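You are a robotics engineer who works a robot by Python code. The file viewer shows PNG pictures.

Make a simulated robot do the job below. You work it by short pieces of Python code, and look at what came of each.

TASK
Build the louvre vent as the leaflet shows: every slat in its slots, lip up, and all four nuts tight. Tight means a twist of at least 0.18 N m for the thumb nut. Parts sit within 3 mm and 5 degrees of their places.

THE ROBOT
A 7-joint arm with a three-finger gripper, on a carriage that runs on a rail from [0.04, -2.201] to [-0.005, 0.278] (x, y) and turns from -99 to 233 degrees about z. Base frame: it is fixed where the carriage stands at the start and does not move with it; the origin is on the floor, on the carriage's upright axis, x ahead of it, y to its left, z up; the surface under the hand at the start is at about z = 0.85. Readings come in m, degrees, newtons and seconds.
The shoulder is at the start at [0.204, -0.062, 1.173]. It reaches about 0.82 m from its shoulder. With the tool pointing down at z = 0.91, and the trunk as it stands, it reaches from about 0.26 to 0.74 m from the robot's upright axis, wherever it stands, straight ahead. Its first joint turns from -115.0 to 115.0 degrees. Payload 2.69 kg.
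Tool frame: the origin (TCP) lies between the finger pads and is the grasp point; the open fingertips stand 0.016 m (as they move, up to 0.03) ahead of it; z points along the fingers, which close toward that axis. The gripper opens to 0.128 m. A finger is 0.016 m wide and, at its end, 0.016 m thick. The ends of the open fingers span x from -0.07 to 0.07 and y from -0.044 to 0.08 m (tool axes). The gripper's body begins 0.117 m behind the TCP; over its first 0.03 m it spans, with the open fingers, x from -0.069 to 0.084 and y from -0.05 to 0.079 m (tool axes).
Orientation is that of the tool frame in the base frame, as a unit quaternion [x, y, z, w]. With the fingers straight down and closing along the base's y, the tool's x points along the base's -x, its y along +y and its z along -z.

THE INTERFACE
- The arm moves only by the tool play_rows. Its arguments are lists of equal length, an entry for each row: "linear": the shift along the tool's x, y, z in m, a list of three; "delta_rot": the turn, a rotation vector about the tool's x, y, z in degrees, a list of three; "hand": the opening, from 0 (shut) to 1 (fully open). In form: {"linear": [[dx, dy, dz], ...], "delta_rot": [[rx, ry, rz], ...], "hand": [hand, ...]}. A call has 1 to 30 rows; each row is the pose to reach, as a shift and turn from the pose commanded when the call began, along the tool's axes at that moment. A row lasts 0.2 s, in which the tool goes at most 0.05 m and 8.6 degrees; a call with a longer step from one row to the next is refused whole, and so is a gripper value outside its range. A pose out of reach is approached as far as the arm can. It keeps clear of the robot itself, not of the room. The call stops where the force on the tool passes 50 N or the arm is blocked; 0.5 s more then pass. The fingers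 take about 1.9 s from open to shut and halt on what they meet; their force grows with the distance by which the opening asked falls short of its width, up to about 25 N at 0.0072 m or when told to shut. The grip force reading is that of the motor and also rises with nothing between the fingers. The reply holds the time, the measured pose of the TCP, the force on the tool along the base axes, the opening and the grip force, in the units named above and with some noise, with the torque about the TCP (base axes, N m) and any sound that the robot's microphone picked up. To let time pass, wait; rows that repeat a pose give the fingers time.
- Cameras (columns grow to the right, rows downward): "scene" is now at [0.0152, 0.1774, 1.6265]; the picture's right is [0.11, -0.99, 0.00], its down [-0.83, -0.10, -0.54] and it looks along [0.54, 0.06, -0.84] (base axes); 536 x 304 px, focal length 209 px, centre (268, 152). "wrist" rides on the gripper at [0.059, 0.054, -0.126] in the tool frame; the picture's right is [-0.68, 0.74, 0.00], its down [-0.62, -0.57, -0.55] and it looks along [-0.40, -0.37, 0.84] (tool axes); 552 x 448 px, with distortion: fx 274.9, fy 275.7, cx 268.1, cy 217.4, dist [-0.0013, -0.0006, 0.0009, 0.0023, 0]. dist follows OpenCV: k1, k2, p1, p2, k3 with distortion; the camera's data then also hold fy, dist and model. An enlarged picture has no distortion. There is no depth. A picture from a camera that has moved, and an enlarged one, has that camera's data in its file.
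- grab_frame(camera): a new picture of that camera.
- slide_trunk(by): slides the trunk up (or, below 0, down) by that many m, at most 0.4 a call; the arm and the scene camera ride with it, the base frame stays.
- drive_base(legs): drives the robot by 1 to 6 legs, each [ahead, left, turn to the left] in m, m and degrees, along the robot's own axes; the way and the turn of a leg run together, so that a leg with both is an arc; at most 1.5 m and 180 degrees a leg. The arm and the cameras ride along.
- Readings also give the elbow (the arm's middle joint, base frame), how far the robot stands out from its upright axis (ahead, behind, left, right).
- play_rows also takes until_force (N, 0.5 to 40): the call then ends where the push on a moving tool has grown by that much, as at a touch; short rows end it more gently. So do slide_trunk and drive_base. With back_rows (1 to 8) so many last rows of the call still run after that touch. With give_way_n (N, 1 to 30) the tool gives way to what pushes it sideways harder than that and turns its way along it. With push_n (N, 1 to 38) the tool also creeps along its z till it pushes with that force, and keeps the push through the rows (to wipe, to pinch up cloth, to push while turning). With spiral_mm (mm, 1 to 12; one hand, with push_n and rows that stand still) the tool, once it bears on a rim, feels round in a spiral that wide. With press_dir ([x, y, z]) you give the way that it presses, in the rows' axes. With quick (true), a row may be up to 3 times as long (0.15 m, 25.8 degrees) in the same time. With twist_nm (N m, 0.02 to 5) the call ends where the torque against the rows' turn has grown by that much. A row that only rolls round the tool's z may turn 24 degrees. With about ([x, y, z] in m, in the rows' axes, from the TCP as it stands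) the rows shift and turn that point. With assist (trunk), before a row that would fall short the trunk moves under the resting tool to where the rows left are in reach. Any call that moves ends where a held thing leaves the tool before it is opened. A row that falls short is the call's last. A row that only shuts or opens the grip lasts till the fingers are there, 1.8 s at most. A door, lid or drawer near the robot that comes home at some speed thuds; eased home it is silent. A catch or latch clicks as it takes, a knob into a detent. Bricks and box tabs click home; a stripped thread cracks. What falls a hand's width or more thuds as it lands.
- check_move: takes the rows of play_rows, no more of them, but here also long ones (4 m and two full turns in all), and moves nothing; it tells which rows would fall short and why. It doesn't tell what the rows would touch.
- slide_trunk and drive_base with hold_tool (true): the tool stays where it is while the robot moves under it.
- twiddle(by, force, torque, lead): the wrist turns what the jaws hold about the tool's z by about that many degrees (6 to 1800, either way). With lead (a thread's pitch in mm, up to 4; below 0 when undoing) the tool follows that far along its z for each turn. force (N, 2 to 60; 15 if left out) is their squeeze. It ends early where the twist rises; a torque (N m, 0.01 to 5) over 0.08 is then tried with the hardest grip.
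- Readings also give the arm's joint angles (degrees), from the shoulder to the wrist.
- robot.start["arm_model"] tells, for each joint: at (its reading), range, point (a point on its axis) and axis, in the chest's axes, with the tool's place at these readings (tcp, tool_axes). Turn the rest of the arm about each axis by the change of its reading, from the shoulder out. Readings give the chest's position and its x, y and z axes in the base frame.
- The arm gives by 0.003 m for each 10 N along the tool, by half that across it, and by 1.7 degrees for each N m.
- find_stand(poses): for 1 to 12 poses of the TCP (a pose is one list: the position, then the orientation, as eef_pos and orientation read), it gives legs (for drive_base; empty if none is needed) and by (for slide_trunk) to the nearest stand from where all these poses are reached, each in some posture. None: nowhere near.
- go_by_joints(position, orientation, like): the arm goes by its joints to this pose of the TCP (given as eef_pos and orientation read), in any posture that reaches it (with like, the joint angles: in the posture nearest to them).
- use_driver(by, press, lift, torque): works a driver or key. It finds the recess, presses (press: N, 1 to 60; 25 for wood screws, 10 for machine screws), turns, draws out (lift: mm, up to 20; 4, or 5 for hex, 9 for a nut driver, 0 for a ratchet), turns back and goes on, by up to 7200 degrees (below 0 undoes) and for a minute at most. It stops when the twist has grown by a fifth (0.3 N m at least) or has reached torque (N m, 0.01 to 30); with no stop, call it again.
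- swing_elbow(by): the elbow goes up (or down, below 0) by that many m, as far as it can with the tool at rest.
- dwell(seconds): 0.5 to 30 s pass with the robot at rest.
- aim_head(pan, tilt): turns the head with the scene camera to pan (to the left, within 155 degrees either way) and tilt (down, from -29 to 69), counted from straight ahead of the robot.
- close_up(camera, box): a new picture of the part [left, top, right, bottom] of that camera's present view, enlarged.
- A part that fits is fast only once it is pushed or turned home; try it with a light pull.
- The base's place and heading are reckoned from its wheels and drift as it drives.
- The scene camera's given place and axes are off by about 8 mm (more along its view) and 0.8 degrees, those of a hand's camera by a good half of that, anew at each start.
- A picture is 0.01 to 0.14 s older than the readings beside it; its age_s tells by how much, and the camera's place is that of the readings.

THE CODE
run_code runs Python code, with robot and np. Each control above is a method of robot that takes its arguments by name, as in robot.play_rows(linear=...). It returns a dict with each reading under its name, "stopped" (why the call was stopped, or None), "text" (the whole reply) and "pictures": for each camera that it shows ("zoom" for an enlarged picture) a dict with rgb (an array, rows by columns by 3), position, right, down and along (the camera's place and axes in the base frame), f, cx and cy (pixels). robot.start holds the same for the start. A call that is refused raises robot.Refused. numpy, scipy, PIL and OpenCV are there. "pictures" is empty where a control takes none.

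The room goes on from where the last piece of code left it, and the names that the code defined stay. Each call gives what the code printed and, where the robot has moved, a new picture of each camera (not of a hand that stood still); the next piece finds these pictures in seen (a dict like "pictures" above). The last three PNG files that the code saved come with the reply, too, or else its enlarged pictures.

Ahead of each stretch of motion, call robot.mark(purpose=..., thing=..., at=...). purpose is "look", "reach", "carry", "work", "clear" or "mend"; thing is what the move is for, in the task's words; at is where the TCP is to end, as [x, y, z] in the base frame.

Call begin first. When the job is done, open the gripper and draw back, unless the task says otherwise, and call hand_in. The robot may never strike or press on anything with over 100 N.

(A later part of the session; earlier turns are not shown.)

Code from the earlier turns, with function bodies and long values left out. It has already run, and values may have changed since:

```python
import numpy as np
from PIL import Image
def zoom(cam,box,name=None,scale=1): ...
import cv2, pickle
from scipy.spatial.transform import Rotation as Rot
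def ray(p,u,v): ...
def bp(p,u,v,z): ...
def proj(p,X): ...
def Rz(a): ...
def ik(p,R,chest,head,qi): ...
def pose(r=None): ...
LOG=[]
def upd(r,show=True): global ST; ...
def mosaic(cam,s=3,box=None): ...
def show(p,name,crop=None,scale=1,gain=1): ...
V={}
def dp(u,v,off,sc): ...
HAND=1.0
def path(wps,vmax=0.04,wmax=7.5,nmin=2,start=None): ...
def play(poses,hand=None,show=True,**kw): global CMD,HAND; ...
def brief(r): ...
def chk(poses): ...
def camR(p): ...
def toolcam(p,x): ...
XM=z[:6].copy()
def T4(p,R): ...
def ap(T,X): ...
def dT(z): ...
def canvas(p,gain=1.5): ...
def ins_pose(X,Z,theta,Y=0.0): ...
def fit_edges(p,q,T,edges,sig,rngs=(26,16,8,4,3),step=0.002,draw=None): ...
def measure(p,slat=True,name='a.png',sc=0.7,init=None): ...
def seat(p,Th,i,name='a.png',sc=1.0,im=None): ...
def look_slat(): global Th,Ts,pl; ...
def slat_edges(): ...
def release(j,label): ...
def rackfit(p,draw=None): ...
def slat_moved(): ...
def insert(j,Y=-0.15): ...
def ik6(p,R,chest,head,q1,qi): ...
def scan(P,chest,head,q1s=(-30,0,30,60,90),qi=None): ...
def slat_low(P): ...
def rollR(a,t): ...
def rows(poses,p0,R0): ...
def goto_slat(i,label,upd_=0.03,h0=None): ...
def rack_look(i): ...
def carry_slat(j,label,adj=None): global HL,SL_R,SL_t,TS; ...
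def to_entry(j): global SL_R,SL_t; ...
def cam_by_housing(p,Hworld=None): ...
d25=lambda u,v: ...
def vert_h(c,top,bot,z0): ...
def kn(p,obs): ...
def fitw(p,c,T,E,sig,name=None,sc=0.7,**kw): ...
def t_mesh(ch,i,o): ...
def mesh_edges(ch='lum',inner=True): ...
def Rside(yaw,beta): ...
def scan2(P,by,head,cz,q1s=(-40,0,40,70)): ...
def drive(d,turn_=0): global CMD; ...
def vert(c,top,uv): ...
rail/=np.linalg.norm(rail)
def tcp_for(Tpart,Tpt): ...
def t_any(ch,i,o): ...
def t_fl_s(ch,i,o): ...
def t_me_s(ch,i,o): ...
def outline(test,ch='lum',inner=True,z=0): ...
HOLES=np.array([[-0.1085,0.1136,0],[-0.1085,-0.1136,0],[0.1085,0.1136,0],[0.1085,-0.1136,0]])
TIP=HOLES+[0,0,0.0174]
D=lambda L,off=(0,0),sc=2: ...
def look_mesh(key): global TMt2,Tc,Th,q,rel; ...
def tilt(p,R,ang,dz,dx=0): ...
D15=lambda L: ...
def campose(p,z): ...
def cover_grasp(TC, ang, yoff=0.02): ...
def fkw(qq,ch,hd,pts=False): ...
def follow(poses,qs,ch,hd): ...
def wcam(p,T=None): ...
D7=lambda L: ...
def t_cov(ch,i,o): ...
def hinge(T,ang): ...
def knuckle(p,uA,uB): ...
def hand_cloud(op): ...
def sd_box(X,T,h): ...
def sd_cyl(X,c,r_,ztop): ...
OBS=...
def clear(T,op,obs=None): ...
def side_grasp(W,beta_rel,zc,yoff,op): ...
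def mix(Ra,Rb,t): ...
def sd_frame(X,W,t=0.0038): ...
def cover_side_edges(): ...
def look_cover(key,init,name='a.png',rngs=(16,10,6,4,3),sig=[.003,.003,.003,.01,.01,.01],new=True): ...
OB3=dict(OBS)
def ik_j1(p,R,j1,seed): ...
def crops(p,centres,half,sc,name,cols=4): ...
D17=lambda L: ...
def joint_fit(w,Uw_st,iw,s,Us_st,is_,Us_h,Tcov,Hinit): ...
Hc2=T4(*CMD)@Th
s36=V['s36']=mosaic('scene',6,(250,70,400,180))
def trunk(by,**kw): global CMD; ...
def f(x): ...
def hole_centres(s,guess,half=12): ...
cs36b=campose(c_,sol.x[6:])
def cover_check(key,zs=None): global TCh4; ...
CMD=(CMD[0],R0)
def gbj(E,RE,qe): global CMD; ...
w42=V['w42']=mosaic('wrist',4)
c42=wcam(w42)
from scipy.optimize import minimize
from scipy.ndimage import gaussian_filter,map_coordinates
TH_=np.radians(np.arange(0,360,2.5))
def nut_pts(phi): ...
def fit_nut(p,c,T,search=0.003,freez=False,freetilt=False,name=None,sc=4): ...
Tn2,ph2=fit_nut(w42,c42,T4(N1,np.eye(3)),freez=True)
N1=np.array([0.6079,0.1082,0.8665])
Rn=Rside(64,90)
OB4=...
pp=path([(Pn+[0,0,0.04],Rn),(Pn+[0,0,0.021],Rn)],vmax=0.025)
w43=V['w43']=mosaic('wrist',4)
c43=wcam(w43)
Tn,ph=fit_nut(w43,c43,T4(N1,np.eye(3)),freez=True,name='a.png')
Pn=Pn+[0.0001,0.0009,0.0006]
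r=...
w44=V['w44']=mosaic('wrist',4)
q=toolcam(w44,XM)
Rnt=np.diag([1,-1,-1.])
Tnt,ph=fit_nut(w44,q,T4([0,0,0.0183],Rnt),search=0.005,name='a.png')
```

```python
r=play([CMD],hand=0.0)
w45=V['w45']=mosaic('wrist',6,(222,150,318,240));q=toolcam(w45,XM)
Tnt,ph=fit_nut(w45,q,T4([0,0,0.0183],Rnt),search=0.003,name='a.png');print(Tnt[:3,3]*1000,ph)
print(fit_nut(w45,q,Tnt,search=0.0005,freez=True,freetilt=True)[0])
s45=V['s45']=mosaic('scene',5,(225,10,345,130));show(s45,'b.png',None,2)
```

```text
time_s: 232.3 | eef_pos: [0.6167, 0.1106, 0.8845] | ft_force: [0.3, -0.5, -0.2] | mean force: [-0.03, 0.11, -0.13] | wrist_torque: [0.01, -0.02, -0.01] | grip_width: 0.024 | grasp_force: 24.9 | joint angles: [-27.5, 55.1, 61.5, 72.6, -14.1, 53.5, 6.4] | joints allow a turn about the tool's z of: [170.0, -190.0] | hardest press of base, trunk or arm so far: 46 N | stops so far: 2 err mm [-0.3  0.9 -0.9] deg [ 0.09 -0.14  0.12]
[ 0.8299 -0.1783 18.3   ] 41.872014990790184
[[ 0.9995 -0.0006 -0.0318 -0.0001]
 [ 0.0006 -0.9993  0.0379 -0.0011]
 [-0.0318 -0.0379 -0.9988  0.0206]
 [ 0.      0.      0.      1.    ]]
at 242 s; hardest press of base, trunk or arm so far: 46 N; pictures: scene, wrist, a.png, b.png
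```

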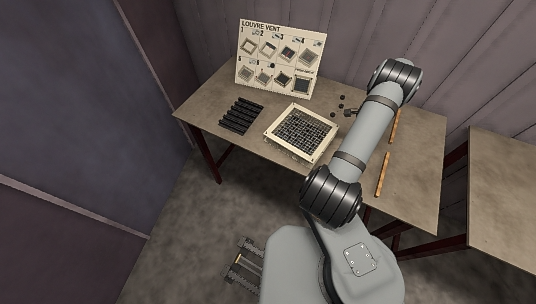

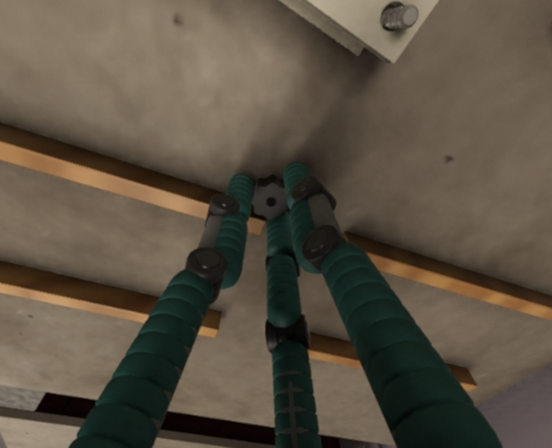

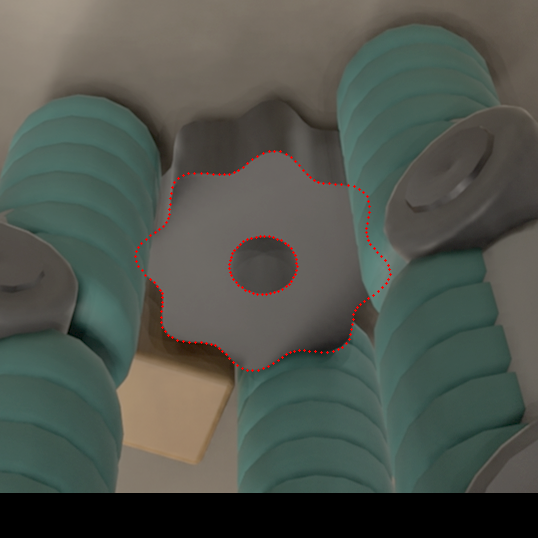

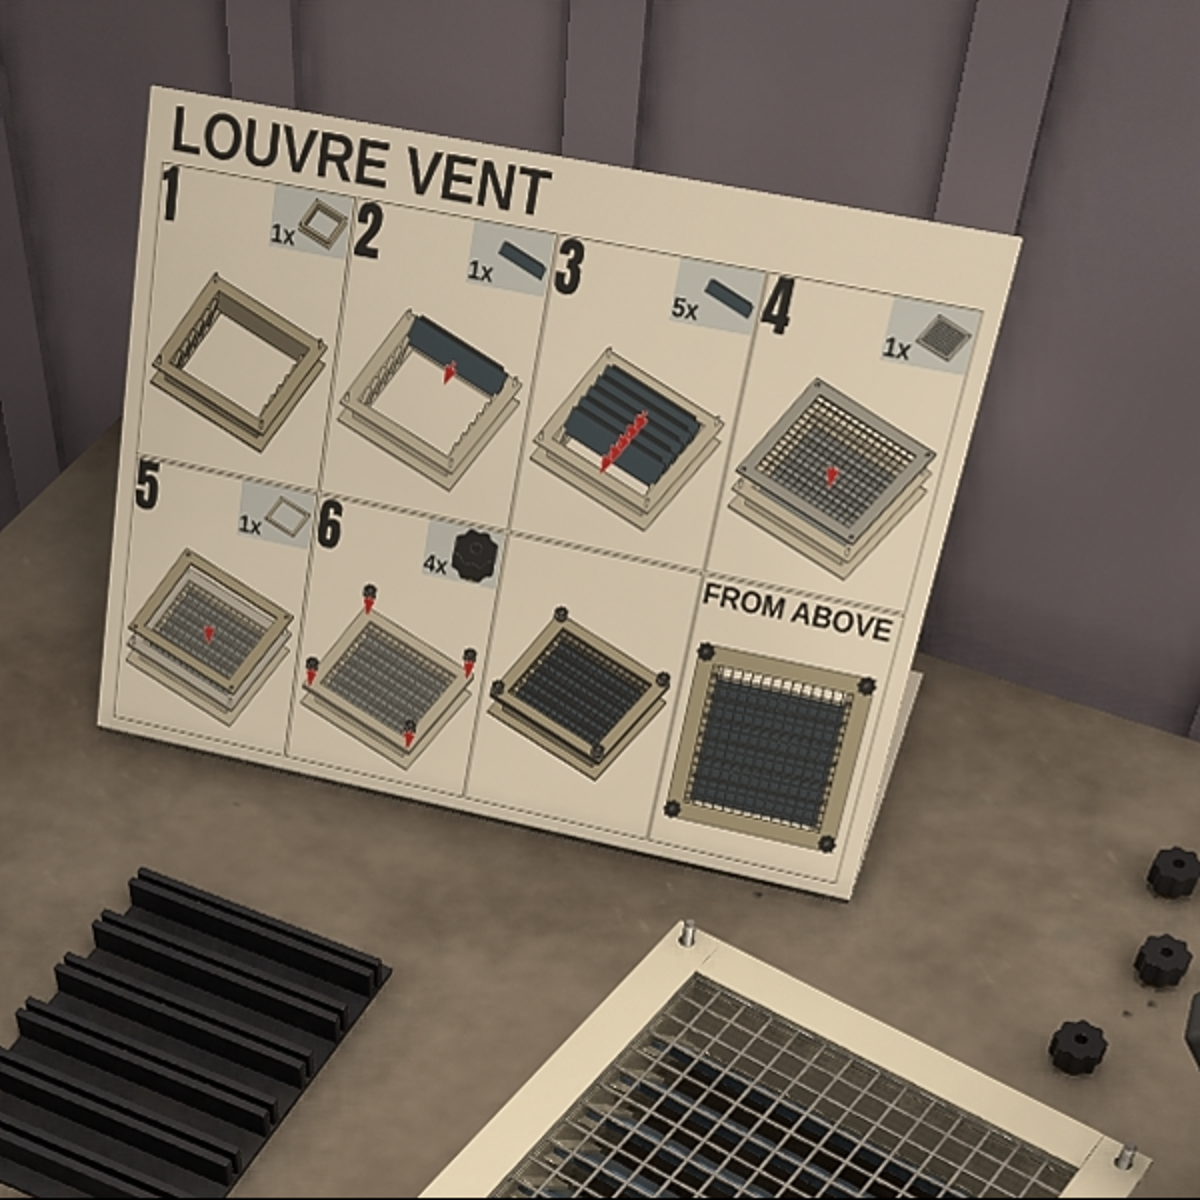

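```python
c45=campose(s45,np.r_[cs36b['position']-s36['position'],Rot.from_matrix(camR(cs36b)@camR(s36).T).as_rotvec()])
fr_,fl_=[bp(c45,*u,0.851) for u in D([(850,900),(97,725)])];t_=(fl_-fr_)/np.linalg.norm(fl_-fr_)
o,d=ray(c45,*D([(1022,238)])[0]);tr_=o+d*((fr_-o)@t_)/(d@t_);print(fr_,fl_,tr_)
nl=np.cross(t_,(tr_-fr_));nl/=np.linalg.norm(nl);nl*=-np.sign(nl[0])
STUD=ap(Hc2,TIP);print(STUD)
for h,rr in ((0.0,0.035),(0.12,0.11),(0.3,0.11)): print(h,(STUD[2]+[0,0,0.02+h]-fr_)@nl-rr)
print(robot.find_stand(poses=[list(STUD[2]+[0,0,0.03])+list(Rot.from_matrix(Rside(200,90)).as_quat())])['text'])
for yaw in (64,150,200,240):
    print(yaw,ik(STUD[2]+[0,0,0.03],Rside(yaw,90),np.array([-0.004,0.245,1.18]),22.2,np.array([-20,20,60,60,-15,60,70-yaw+15.]))[0].round(0))
```

```text
[0.7688 0.3883 0.851 ] [0.698  0.8054 0.851 ] [0.9142 0.4129 1.1137]
[[0.4366 0.4628 0.9145]
 [0.4045 0.2379 0.9142]
 [0.6514 0.4322 0.9146]
 [0.6193 0.2072 0.9143]]
0.0 0.10050677231423316
0.12 0.08423138609705365
0.3 0.17231830677128435
legs: [[0.096, 0.2479, 0.0], [0.0, 0.0, -15.0]]
by: 0.0
64 [-12.  24.  56.  65. -19.  70.  16.]
150 [-12.  25.  56.  65. -19.  70. -70.]
200 [ -12.   24.   56.   65.  -19.   70. -120.]
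240 [ -12.   24.   56.   65.  -19.   70. -160.]
at 244 s; hardest press of base, trunk or arm so far: 46 N; pictures: scene, wrist
```

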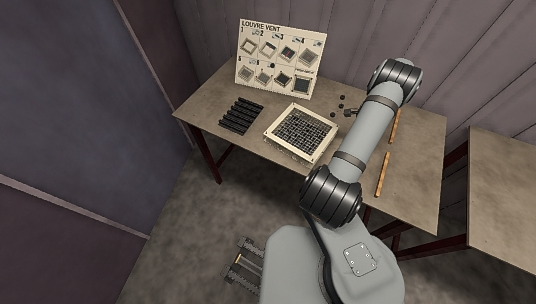

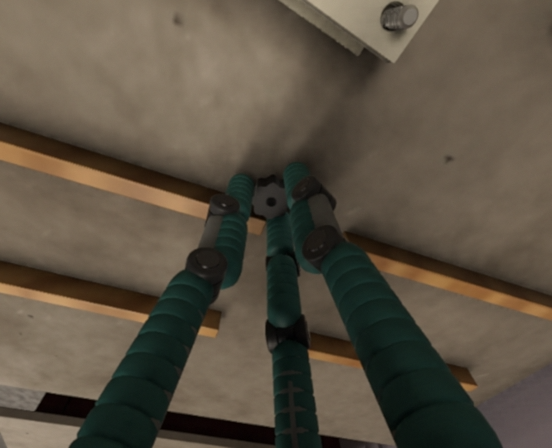

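```python
NOFF=np.array([0.0006,-0.0003,0.0186]);NH=0.0155
robot.mark(purpose='carry',thing='thumb nut',at=(STUD[2]+[0,0,0.032]).round(4).tolist())
dd=0.235;Ph=STUD[2]+[0,0,0.072]-dd*rail;p0,R0=CMD
def yawpath(wps,vmax=0.035,wmax=20):
    """vertical tool: waypoints (p,yaw); rolls may be up to 24 deg a row only if pure, so keep 8.5"""
    return path([(p,Rside(y,90)) for p,y in wps],vmax=vmax,wmax=7.0)
pp=yawpath([(p0+[0.001,0.002,0.028],66),(np.array([0.628,0.135,0.96]),110),(Ph,185)])
print(len(pp),chk(pp),min(min(v[0] for k,v in clear(T4(p,R),0.024,OB4).items() if k in('housing','studs')) for p,R in pp))
r=play(pp,hand=0.0)
if r['stopped'] is None and r['grasp_force']>15:
    r=drive(dd*rail[:2])
w46=V['w46']=mosaic('wrist',4);show(w46,'a.png',None,0.7)
```

```text
20 every row is in reach 43.7
time_s: 250.5 | eef_pos: [0.656, 0.1965, 0.9857] | ft_force: [-0.8, 0.1, -0.6] | wrist_torque: [-0.02, 0.01, -0.02] | grip_width: 0.024 | grasp_force: 24.9 | joint angles: [-8.9, 20.9, 52.6, 64.5, -20.7, 74.0, -105.5] | joints allow a turn about the tool's z of: [300.0, -70.0] | hardest press of base, trunk or arm so far: 46 N | stops so far: 2 err mm [ 0.4 -0.7 -0.9] deg [ 0.01 -0.16  0.19]
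time_s: 260.1 | eef_pos: [0.6543, 0.4284, 0.987] | ft_force: [0.6, 0.8, 0.7] | wrist_torque: [0.05, 0.05, 0.01] | grip_width: 0.024 | grasp_force: 25.2 | joint angles: [-8.8, 20.9, 52.7, 64.4, -20.7, 74.1, -105.5] | hardest press of base, trunk or arm so far: 46 N | stops so far: 2 chest [-0.0038  0.2434  1.1958] 22.04823953509683 err [ 1.6 -0.   0.4]
at 293 s; hardest press of base, trunk or arm so far: 46 N; pictures: scene, wrist, a.png
```

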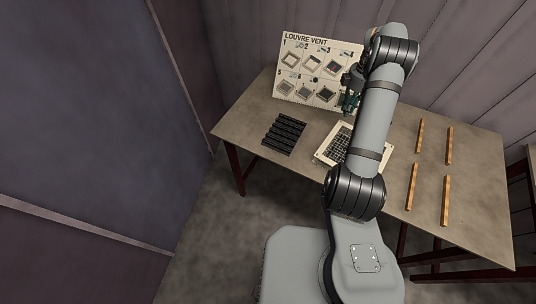

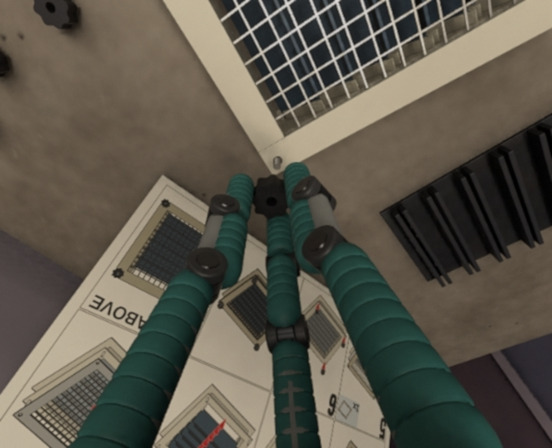

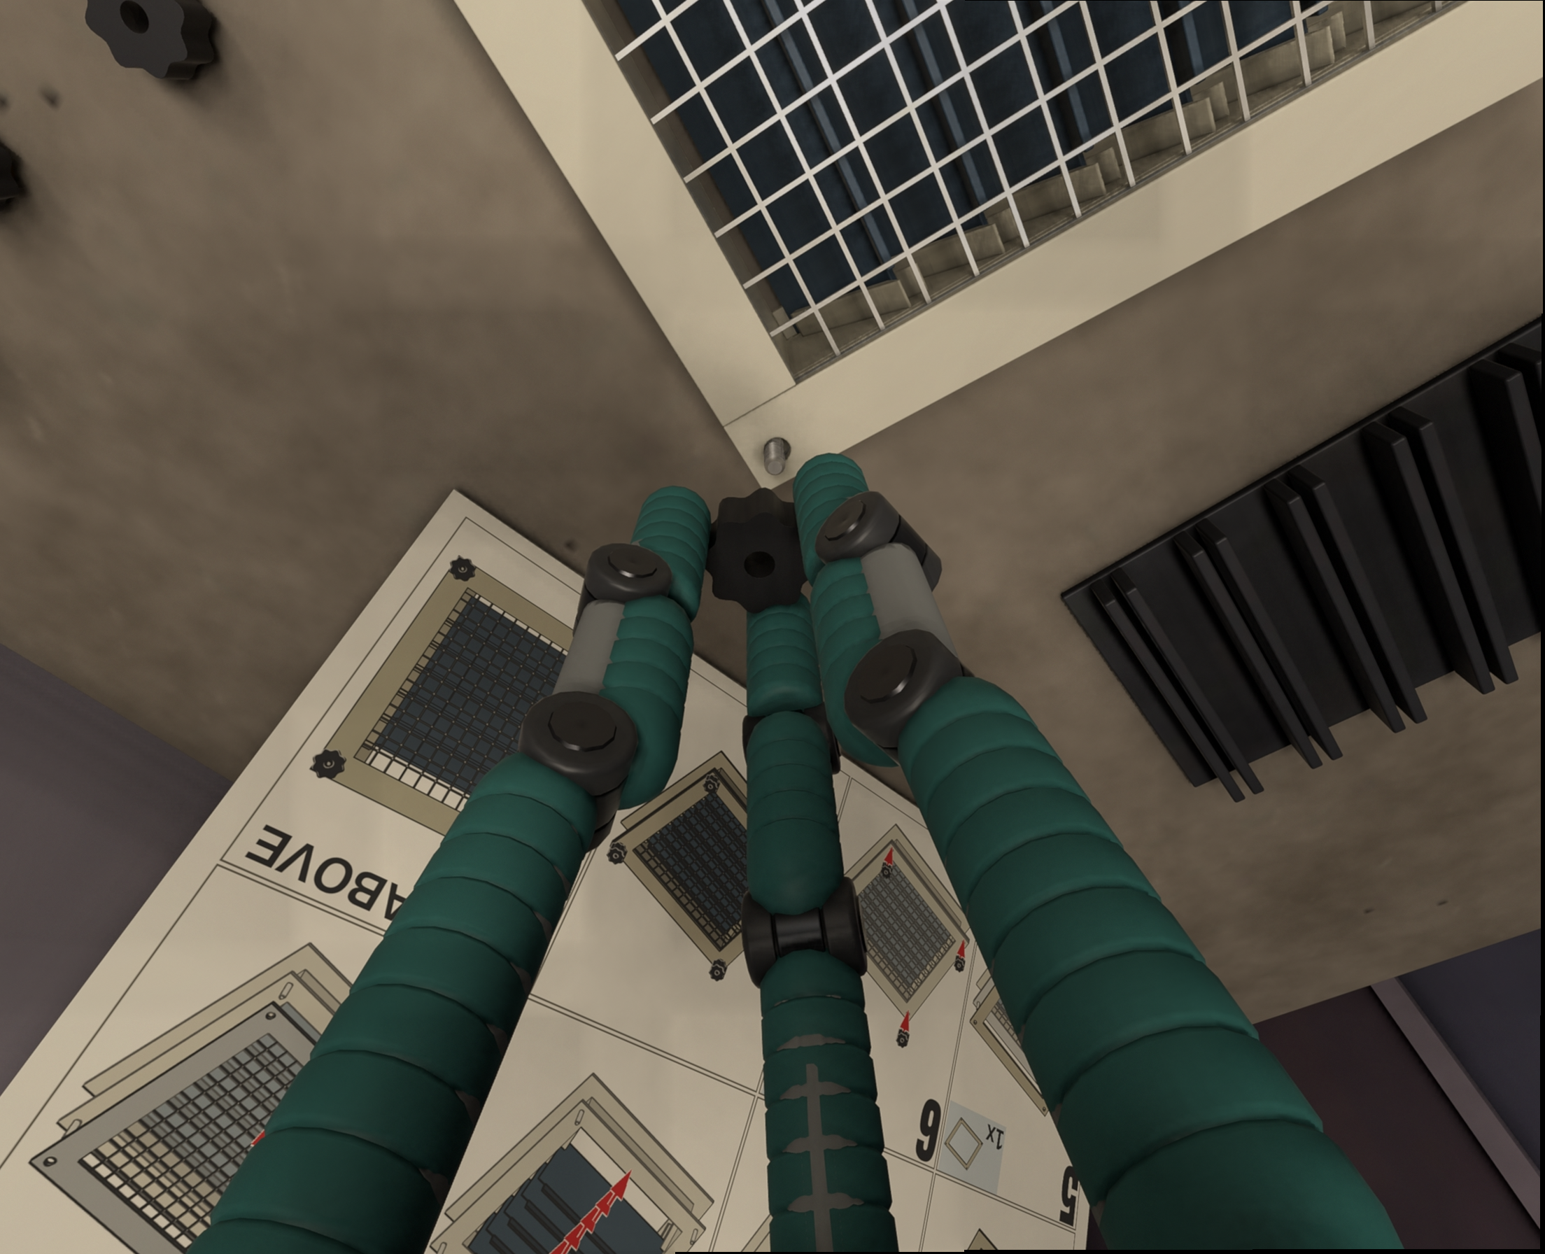

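```python
q=toolcam(w46,XM);Tc=T4(*CMD)
Tnt,ph=fit_nut(w46,q,T4([0.0008,-0.0002,0.0186],Rnt),search=0.002,name='b.png');print('nut',Tnt[:3,3]*1000,ph)
TCOV=Hc2@T4([-0.0008,0,0.0065],np.eye(3))
def fit_cover_top(w,init,rngs=(24,14,8,4,3),name=None,sig=[.004,.004,.0015,.003,.003,.008]):
    qq=toolcam(w,XM);im=canvas(w) if name else None
    T,z,info=fit_edges(w,qq,init,outline(t_cov),sig,rngs=rngs,draw=im,step=0.0015);print('cover shift',(z[:3]*1000).round(1),np.degrees(z[3:]).round(2),info)
    if name: show(im,name,None,min(1.0,1500/im.shape[1]))
    return T
Tv=fit_cover_top(w46,np.linalg.inv(Tc)@TCOV,name='a.png')
Ps=ap(Tv,HOLES[2]+[0,0,0.0109]);print('hole centre at tip height, tool',Ps*1000)
us=proj(q,Ps);offs=crops(w46,us,50,9,'c.png',1);print(offs)
```

```text
nut [ 0.7005 -0.0757 18.6   ] 41.66977539645432
cover shift [-0.9 -1.8 -0.5] [-0.1   0.03  0.49] {0: (88, 0.1), 1: (121, -0.1), 2: (63, 0.1), 3: (105, -0.0)}
hole centre at tip height, tool [-3.5667  3.8453 72.7636]
[(1063, 616)]
at 293 s; hardest press of base, trunk or arm so far: 46 N; pictures: b.png, a.png, c.png
```

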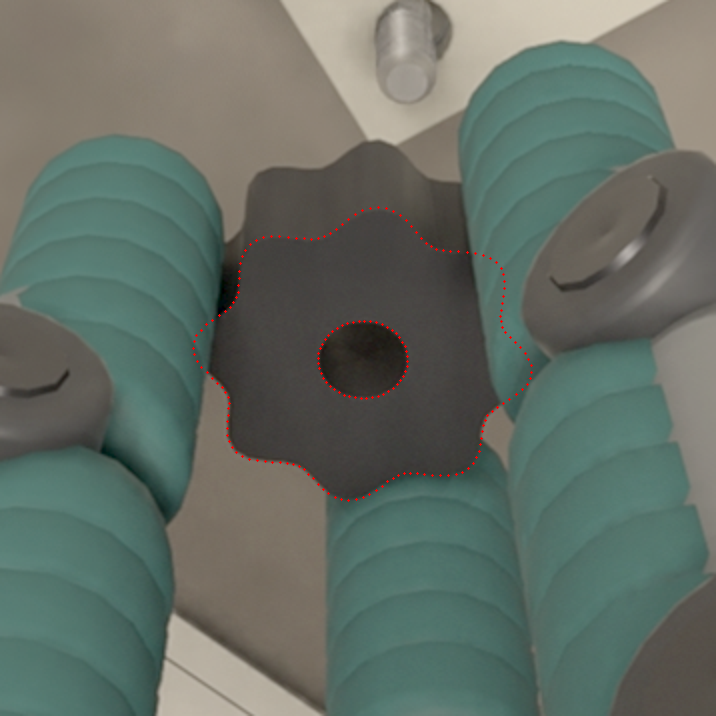

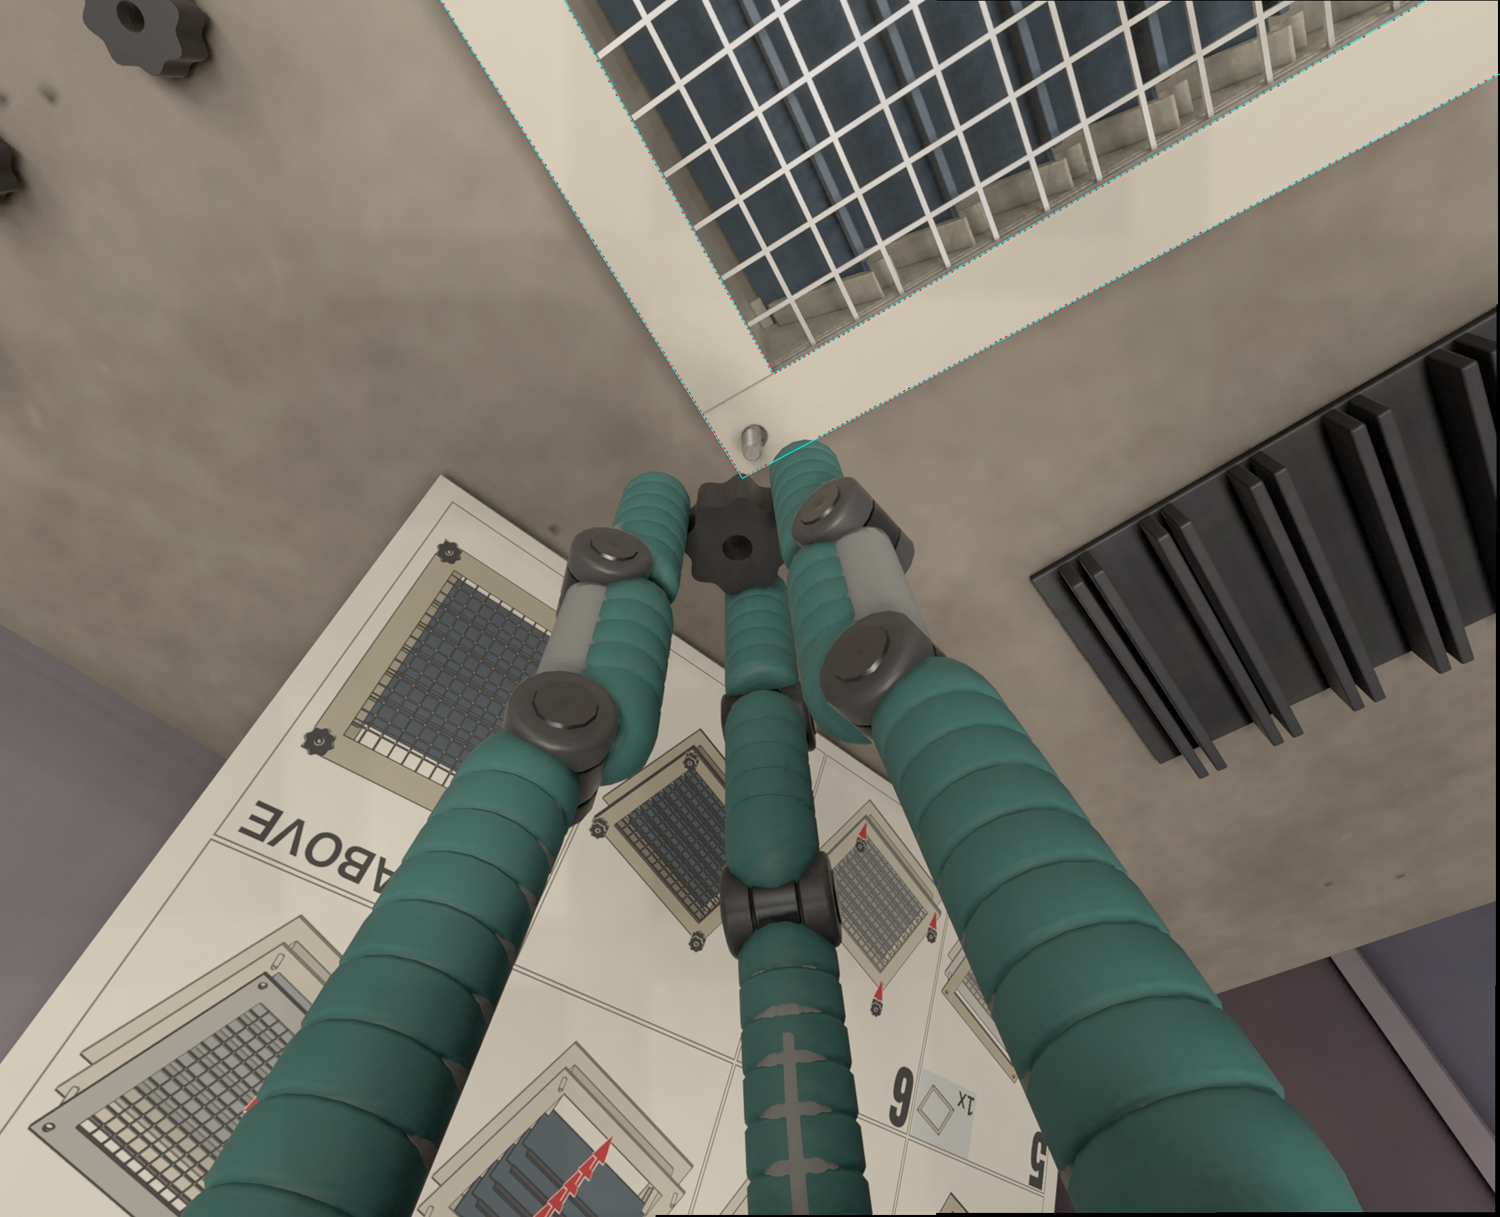

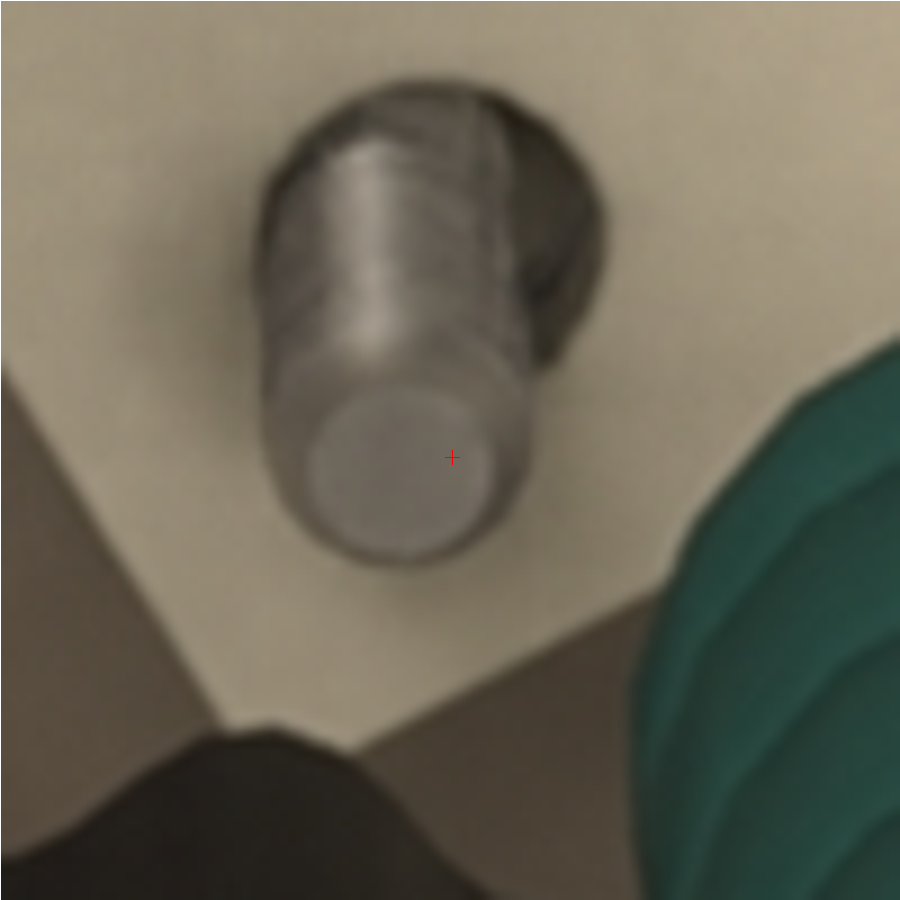

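```python
def plane_pt(qq,uv,T,z):
    o,d=ray(qq,*uv);Ti=np.linalg.inv(T);o=ap(Ti,o);d=Ti[:3,:3]@d;return o+d*(z-o[2])/d[2]
SC=plane_pt(q,dp(401,469,offs[0],9),Tv,0.0109);print('stud tip in cover frame',SC*1000,'tool',ap(Tv,SC)*1000)
TCOV=Tc@Tv;Sw=ap(TCOV,SC);NB=np.array([0.0007,-0.0001,0.0186+NH])
Rv=CMD[1];Ptouch=Sw-Rv@NB;print(Ptouch)
r=play(path([(Ptouch+[0,0,0.015],Rv),(Ptouch+[0,0,0.003],Rv)],vmax=0.015),hand=0.0)
def quick_cover(init):
    w=mosaic('wrist',2,(138,0,414,224));T=fit_cover_top(w,init,rngs=(8,4,3,2),name='a.png',sig=[.002,.002,.0012,.002,.002,.004]);return w,T
w47,Tv2=quick_cover(np.linalg.inv(T4(*CMD))@TCOV);print('stud tip - nut bottom, tool mm',(ap(Tv2,SC)-NB)*1000)
```

```text
stud tip in cover frame [109.5813 113.2853  10.9   ] tool [-3.0262  2.8572 72.7635]
[0.6495 0.4319 0.948 ]
time_s: 296.3 | eef_pos: [0.6498, 0.4316, 0.9509] | ft_force: [-0.8, 0.0, 0.4] | wrist_torque: [-0.02, 0.0, -0.01] | grip_width: 0.024 | grasp_force: 25.1 | joint angles: [-10.3, 22.4, 55.9, 67.1, -18.3, 66.9, -103.1] | joints allow a turn about the tool's z of: [290.0, -70.0] | hardest press of base, trunk or arm so far: 46 N | stops so far: 2 err mm [ 0.3 -0.3 -0.1] deg [ 0.   -0.   -0.04]
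cover shift [-0.  -0.1  0.2] [-0.01  0.    0.01] {0: (68, 0.0), 1: (45, -0.0), 2: (56, 0.1), 3: (57, -0.0)}
stud tip - nut bottom, tool mm [0.0374 0.0286 2.8017]
at 298 s; hardest press of base, trunk or arm so far: 46 N; pictures: scene, wrist, a.png
```

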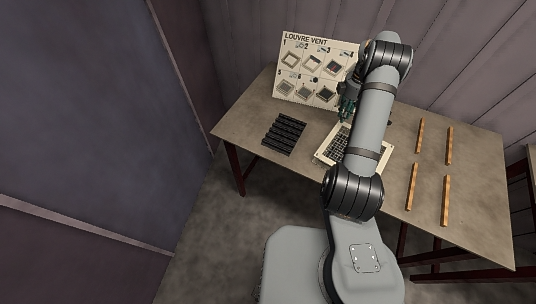

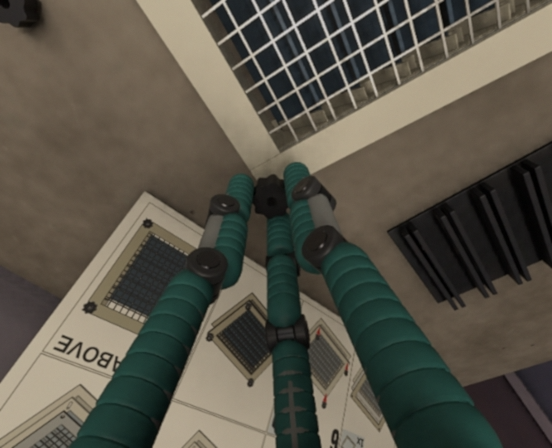

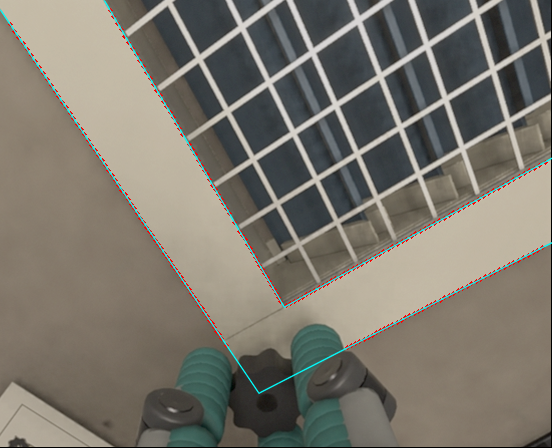

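```python
p0,R0=CMD
r=play([(p0-[0,0,d],R0) for d in(0.0015,0.003,0.004,0.005,0.006,0.007,0.008)],hand=0.0,until_force=3);print(r['stopped'])
w48,Tv3=quick_cover(np.linalg.inv(T4(*CMD))@T4(p0,R0)@Tv2);print('stud tip - nut bottom, tool mm',(ap(Tv3,SC)-NB)*1000)
```

```text
time_s: 301.8 | eef_pos: [0.6493, 0.4324, 0.9425] | ft_force: [0.6, 3.0, 0.1] | wrist_torque: [0.06, -0.01, -0.01] | grip_width: 0.024 | grasp_force: 25.4 | joint angles: [-10.3, 22.4, 56.8, 67.1, -17.9, 65.8, -102.9] | joints allow a turn about the tool's z of: [290.0, -70.0] | hardest press of base, trunk or arm so far: 46 N | stops so far: 2 err mm [-0.2  0.5 -0.5] deg [ 0.   -0.    0.12]
None
cover shift [-0.6 -0.3  0.1] [-0.02  0.01 -0.01] {0: (65, 0.1), 1: (41, -0.0), 2: (54, 0.1), 3: (54, -0.0)}
stud tip - nut bottom, tool mm [ 0.1672  0.6685 -5.2103]
at 303 s; hardest press of base, trunk or arm so far: 46 N; pictures: scene, wrist, a.png
```

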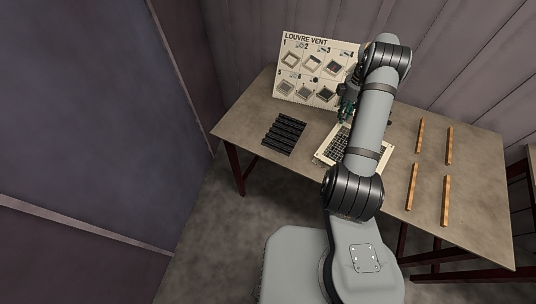

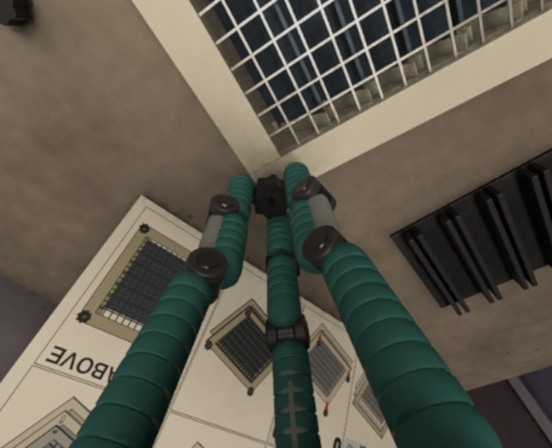

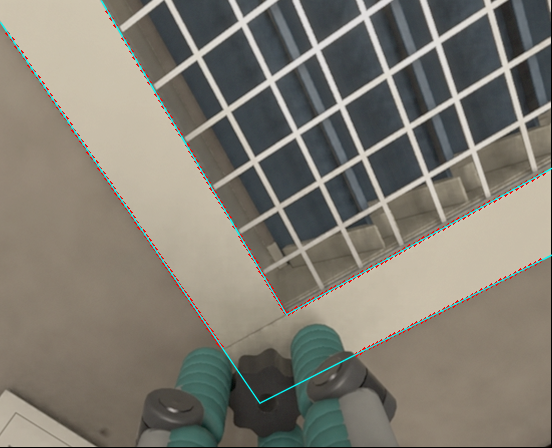

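```python
p0,R0=CMD
r=play([(p0-[0,0,d]+[0,e,0],R0) for d,e in((0.0008,0.0002),(0.0016,0.0004),(0.0024,0.0004),(0.0032,0.0004),(0.004,0.0004))],hand=0.0,until_force=3);print(r['stopped'])
w49,Tv4=quick_cover(np.linalg.inv(T4(*CMD))@T4(p0,R0)@Tv3);print('stud tip - nut bottom, tool mm',(ap(Tv4,SC)-NB)*1000)
```

```text
time_s: 306.3 | eef_pos: [0.6492, 0.431, 0.9406] | ft_force: [-0.4, 1.0, -0.4] | wrist_torque: [0.05, -0.04, 0.01] | grip_width: 0.024 | grasp_force: 24.6 | joint angles: [-10.4, 22.6, 56.9, 67.4, -17.8, 65.3, -102.6] | joints allow a turn about the tool's z of: [290.0, -70.0] | hardest press of base, trunk or arm so far: 46 N | stops so far: 2 | stopped in row 4: the force on the tool changed by as much as was asked; the commanded pose now lies on the row's line, as far along as the tool got err mm [-0.3 -1.3  1.6] deg [ 0.   -0.   -0.04]
stopped in row 4: the force on the tool changed by as much as was asked; the commanded pose now lies on the row's line, as far along as the tool got
cover shift [-0.2 -1.3 -0.7] [-0.02  0.02 -0.03] {0: (63, -0.0), 1: (41, -0.0), 2: (55, 0.0), 3: (54, -0.0)}
stud tip - nut bottom, tool mm [ 0.5868  0.7207 -6.7756]
at 308 s; hardest press of base, trunk or arm so far: 46 N; pictures: scene, wrist, a.png
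```

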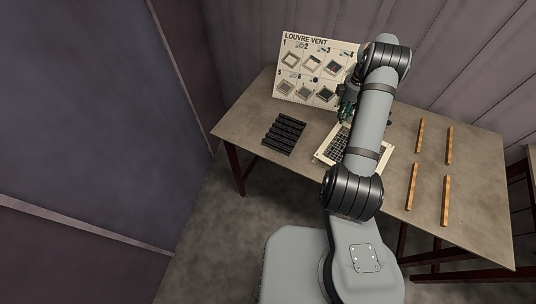

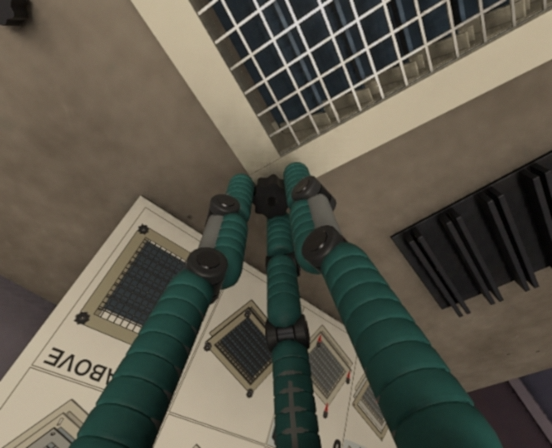

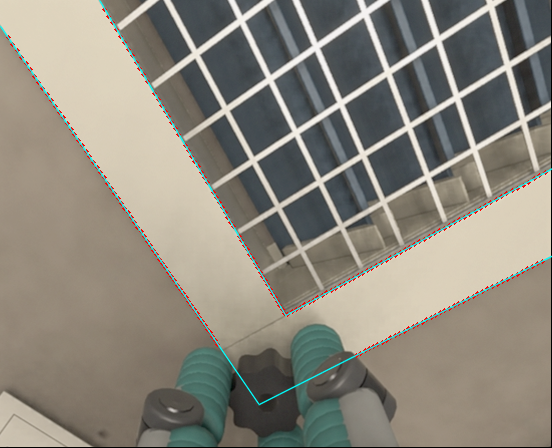

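```python
import inspect
robot.mark(purpose='work',thing='thumb nut',at=[0.6492,0.431,0.9366])
r=upd(robot.twiddle(by=1800,lead=1.0,torque=0.28,force=15),True)
print(pose())
```

```text
time_s: 310.2
eef_pos: [0.6493, 0.4309, 0.9406]
orientation: [0.736, -0.677, 0.001, 0.0]
ft_force: [1.1, -0.2, -0.8]
mean force: [0.5, 0.13, -0.34]
wrist_torque: [0.0, 0.0, 0.04]
grip_width: 0.0235
grasp_force: 24.3
joint angles: [-10.4, 22.5, 56.9, 67.3, -17.8, 65.3, -102.7]
elbow: [0.4398, 0.3952, 1.3211]
trunk travel left (down, up): [-0.813, 0.177]
robot x, y, heading: [-0.0021, 0.2465, 21.8]
stands out: [0.739, 1.066, 0.273, 2.522]
chest position: [-0.0039, 0.2432, 1.1958]
chest axes: [[0.9269, 0.3754, -0.0001], [-0.3754, 0.9269, 0.0], [0.0001, 0.0, 1.0]]
head pan, tilt: [6.5, 57.0]
hardest press of base, trunk or arm so far: 46 N
stops so far: 2
fingers rolled: 0.0
strokes: 0
stopped: the jaws are shut, and hold nothing
(array([0.6493, 0.4309, 0.9406]), array([[ 0.0834, -0.9965,  0.0015],
       [-0.9965, -0.0834, -0.0014],
       [ 0.0015, -0.0014, -1.    ]]))
at 311 s; hardest press of base, trunk or arm so far: 46 N; pictures: scene, wrist
```

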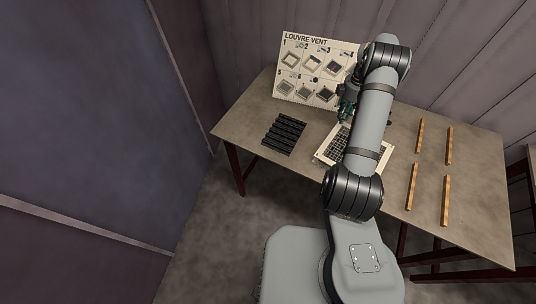

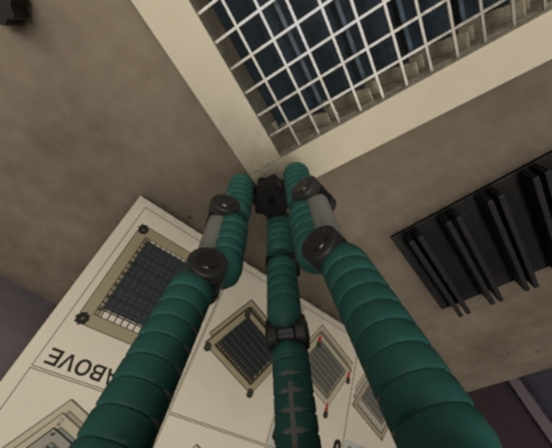

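```python
p=zoom('wrist',[215,150,330,243])
Image.fromarray(np.clip(255*(p['rgb']/255.)**0.6,0,255).astype(np.uint8)).resize((1104,896),Image.BICUBIC).save('a.png')
print([(l.get('time_s'),l.get('grip_width'),l.get('grasp_force')) for l in LOG[-14:]])
print(sorted(set(round(l.get('grip_width',0),3) for l in LOG)))
```

```text
[(213.0, 0.0142, 0.7), (216.2, 0.0142, 0.0), (219.7, 0.0403, 0.0), (222.9, 0.0378, 0.0), (224.4, 0.0497, 0.1), (225.7, 0.0497, 0.0), (227.1, 0.0284, 0.1), (232.3, 0.024, 24.9), (250.5, 0.024, 24.9), (260.1, 0.024, 25.2), (296.3, 0.024, 25.1), (301.8, 0.024, 25.4), (306.3, 0.024, 24.6), (310.2, 0.0235, 24.3)]
[0.009, 0.011, 0.012, 0.013, 0.014, 0.018, 0.02, 0.021, 0.024, 0.025, 0.026, 0.028, 0.035, 0.036, 0.037, 0.038, 0.04, 0.049, 0.05, 0.054, 0.055, 0.128]
at 313 s; hardest press of base, trunk or arm so far: 46 N; pictures: a.png
```

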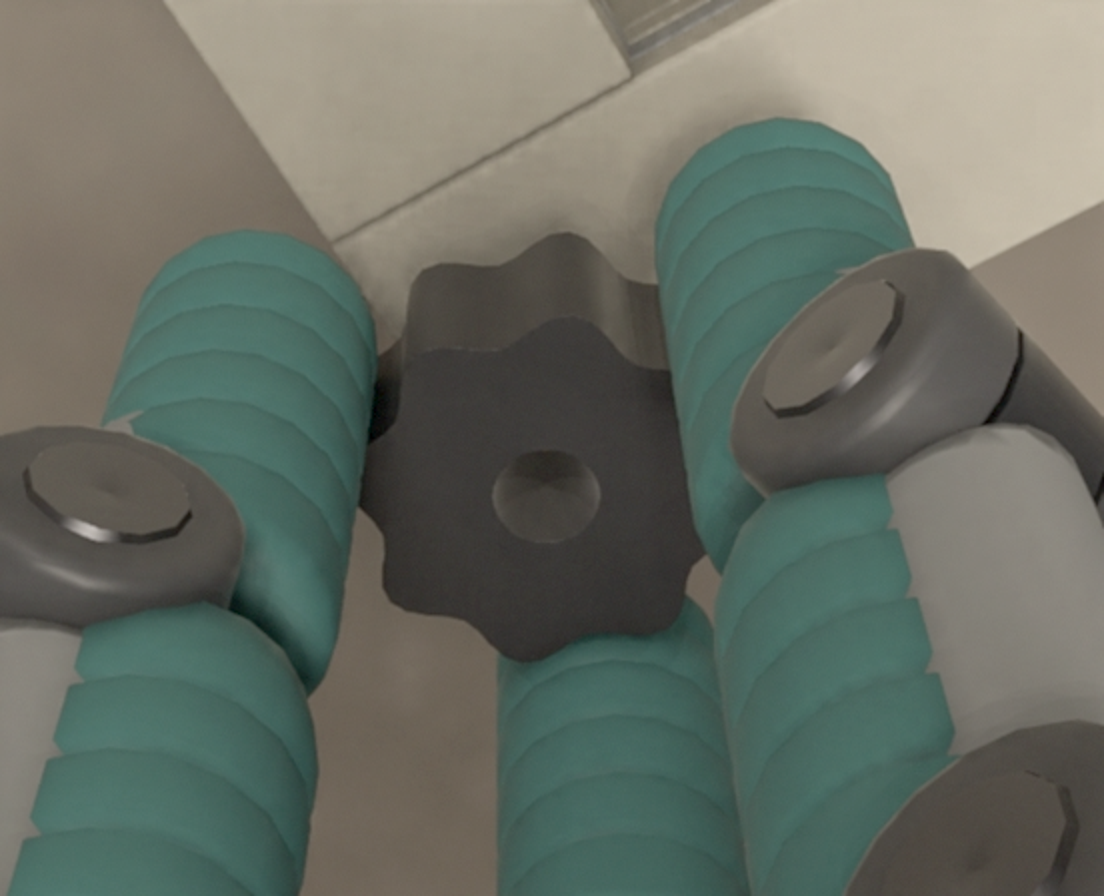

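```python
def roll(deg,hand,step=24.,dz=0,**kw):
    global CMD,HAND
    n=int(np.ceil(abs(deg)/step-1e-9));a=np.linspace(0,deg,n+1)[1:]
    hs=[float(hand)]*n if np.isscalar(hand) else [float(x) for x in hand]
    r=upd(robot.play_rows(linear=[[0,0,float(dz*x/deg)] for x in a],delta_rot=[[0,0,float(x)] for x in a],hand=hs,**kw),False)
    HAND=hs[-1];m=pose(r)
    if r['stopped'] or 'push_n' in kw: CMD=m
    else: CMD=(CMD[0]+CMD[1][:,2]*dz,CMD[1]@Rz(deg))
    print(brief(r));return r
CMD=pose()
r=roll(138,0,step=23,push_n=3,twist_nm=0.2)
if not r['stopped'] and np.linalg.norm(r['ft_force'][:2])<7:
    r=roll(138,0,step=23,push_n=3,twist_nm=0.2)
```

```text
time_s: 316.5 | eef_pos: [0.6496, 0.4333, 0.941] | ft_force: [1.7, 2.1, 1.6] | wrist_torque: [0.01, 0.05, 0.03] | grip_width: 0.0235 | grasp_force: 24.9 | joint angles: [-23.6, 39.3, 61.8, 56.6, -20.2, 72.4, 29.8] | joints allow a turn about the tool's z of: [150.0, -210.0] | hardest press of base, trunk or arm so far: 46 N | stops so far: 2
time_s: 318.7 | eef_pos: [0.6501, 0.4313, 0.9401] | ft_force: [2.4, 0.1, 2.6] | wrist_torque: [0.02, 0.05, 0.0] | grip_width: 0.0235 | grasp_force: 24.7 | joint angles: [-33.9, 51.9, 68.5, 41.8, -23.8, 82.3, 161.8] | joints allow a turn about the tool's z of: [10.0, -350.0] | hardest press of base, trunk or arm so far: 46 N | stops so far: 2
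at 319 s; hardest press of base, trunk or arm so far: 46 N; pictures: scene, wrist
```

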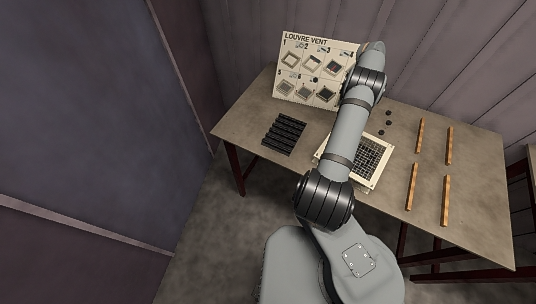

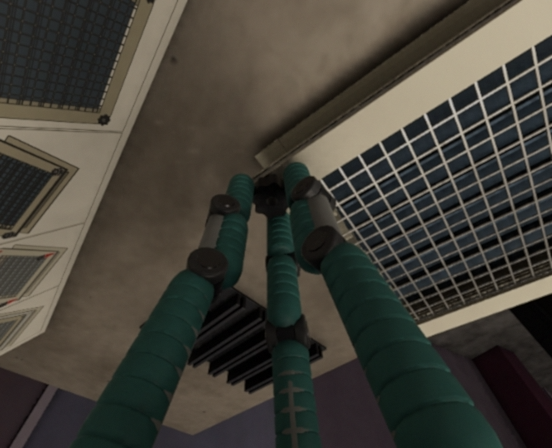

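```python
init=np.linalg.inv(T4(*pose()))@TCOV
w=mosaic('wrist',2,(230,60,506,284));T=fit_cover_top(w,init,rngs=(14,8,4,3,2),name='b.png',sig=[.003,.003,.0015,.004,.004,.008]);print(T.round(4),ap(T,SC)*1000)
p=zoom('wrist',[215,140,330,233])
Image.fromarray(np.clip(255*(p['rgb']/255.)**0.6,0,255).astype(np.uint8)).resize((1104,896),Image.BICUBIC).save('a.png')
```

```text
cover shift [2.3 0.  0.3] [0.   0.   0.06] {0: (56, 0.0), 2: (7, 0.1)}
[[ 0.9939  0.1099  0.0021 -0.1198]
 [ 0.1099 -0.9939  0.0018  0.1007]
 [ 0.0023 -0.0016 -1.      0.0367]
 [ 0.      0.      0.      1.    ]] [ 1.6125  0.1634 25.8921]
at 323 s; hardest press of base, trunk or arm so far: 46 N; pictures: b.png, a.png
```

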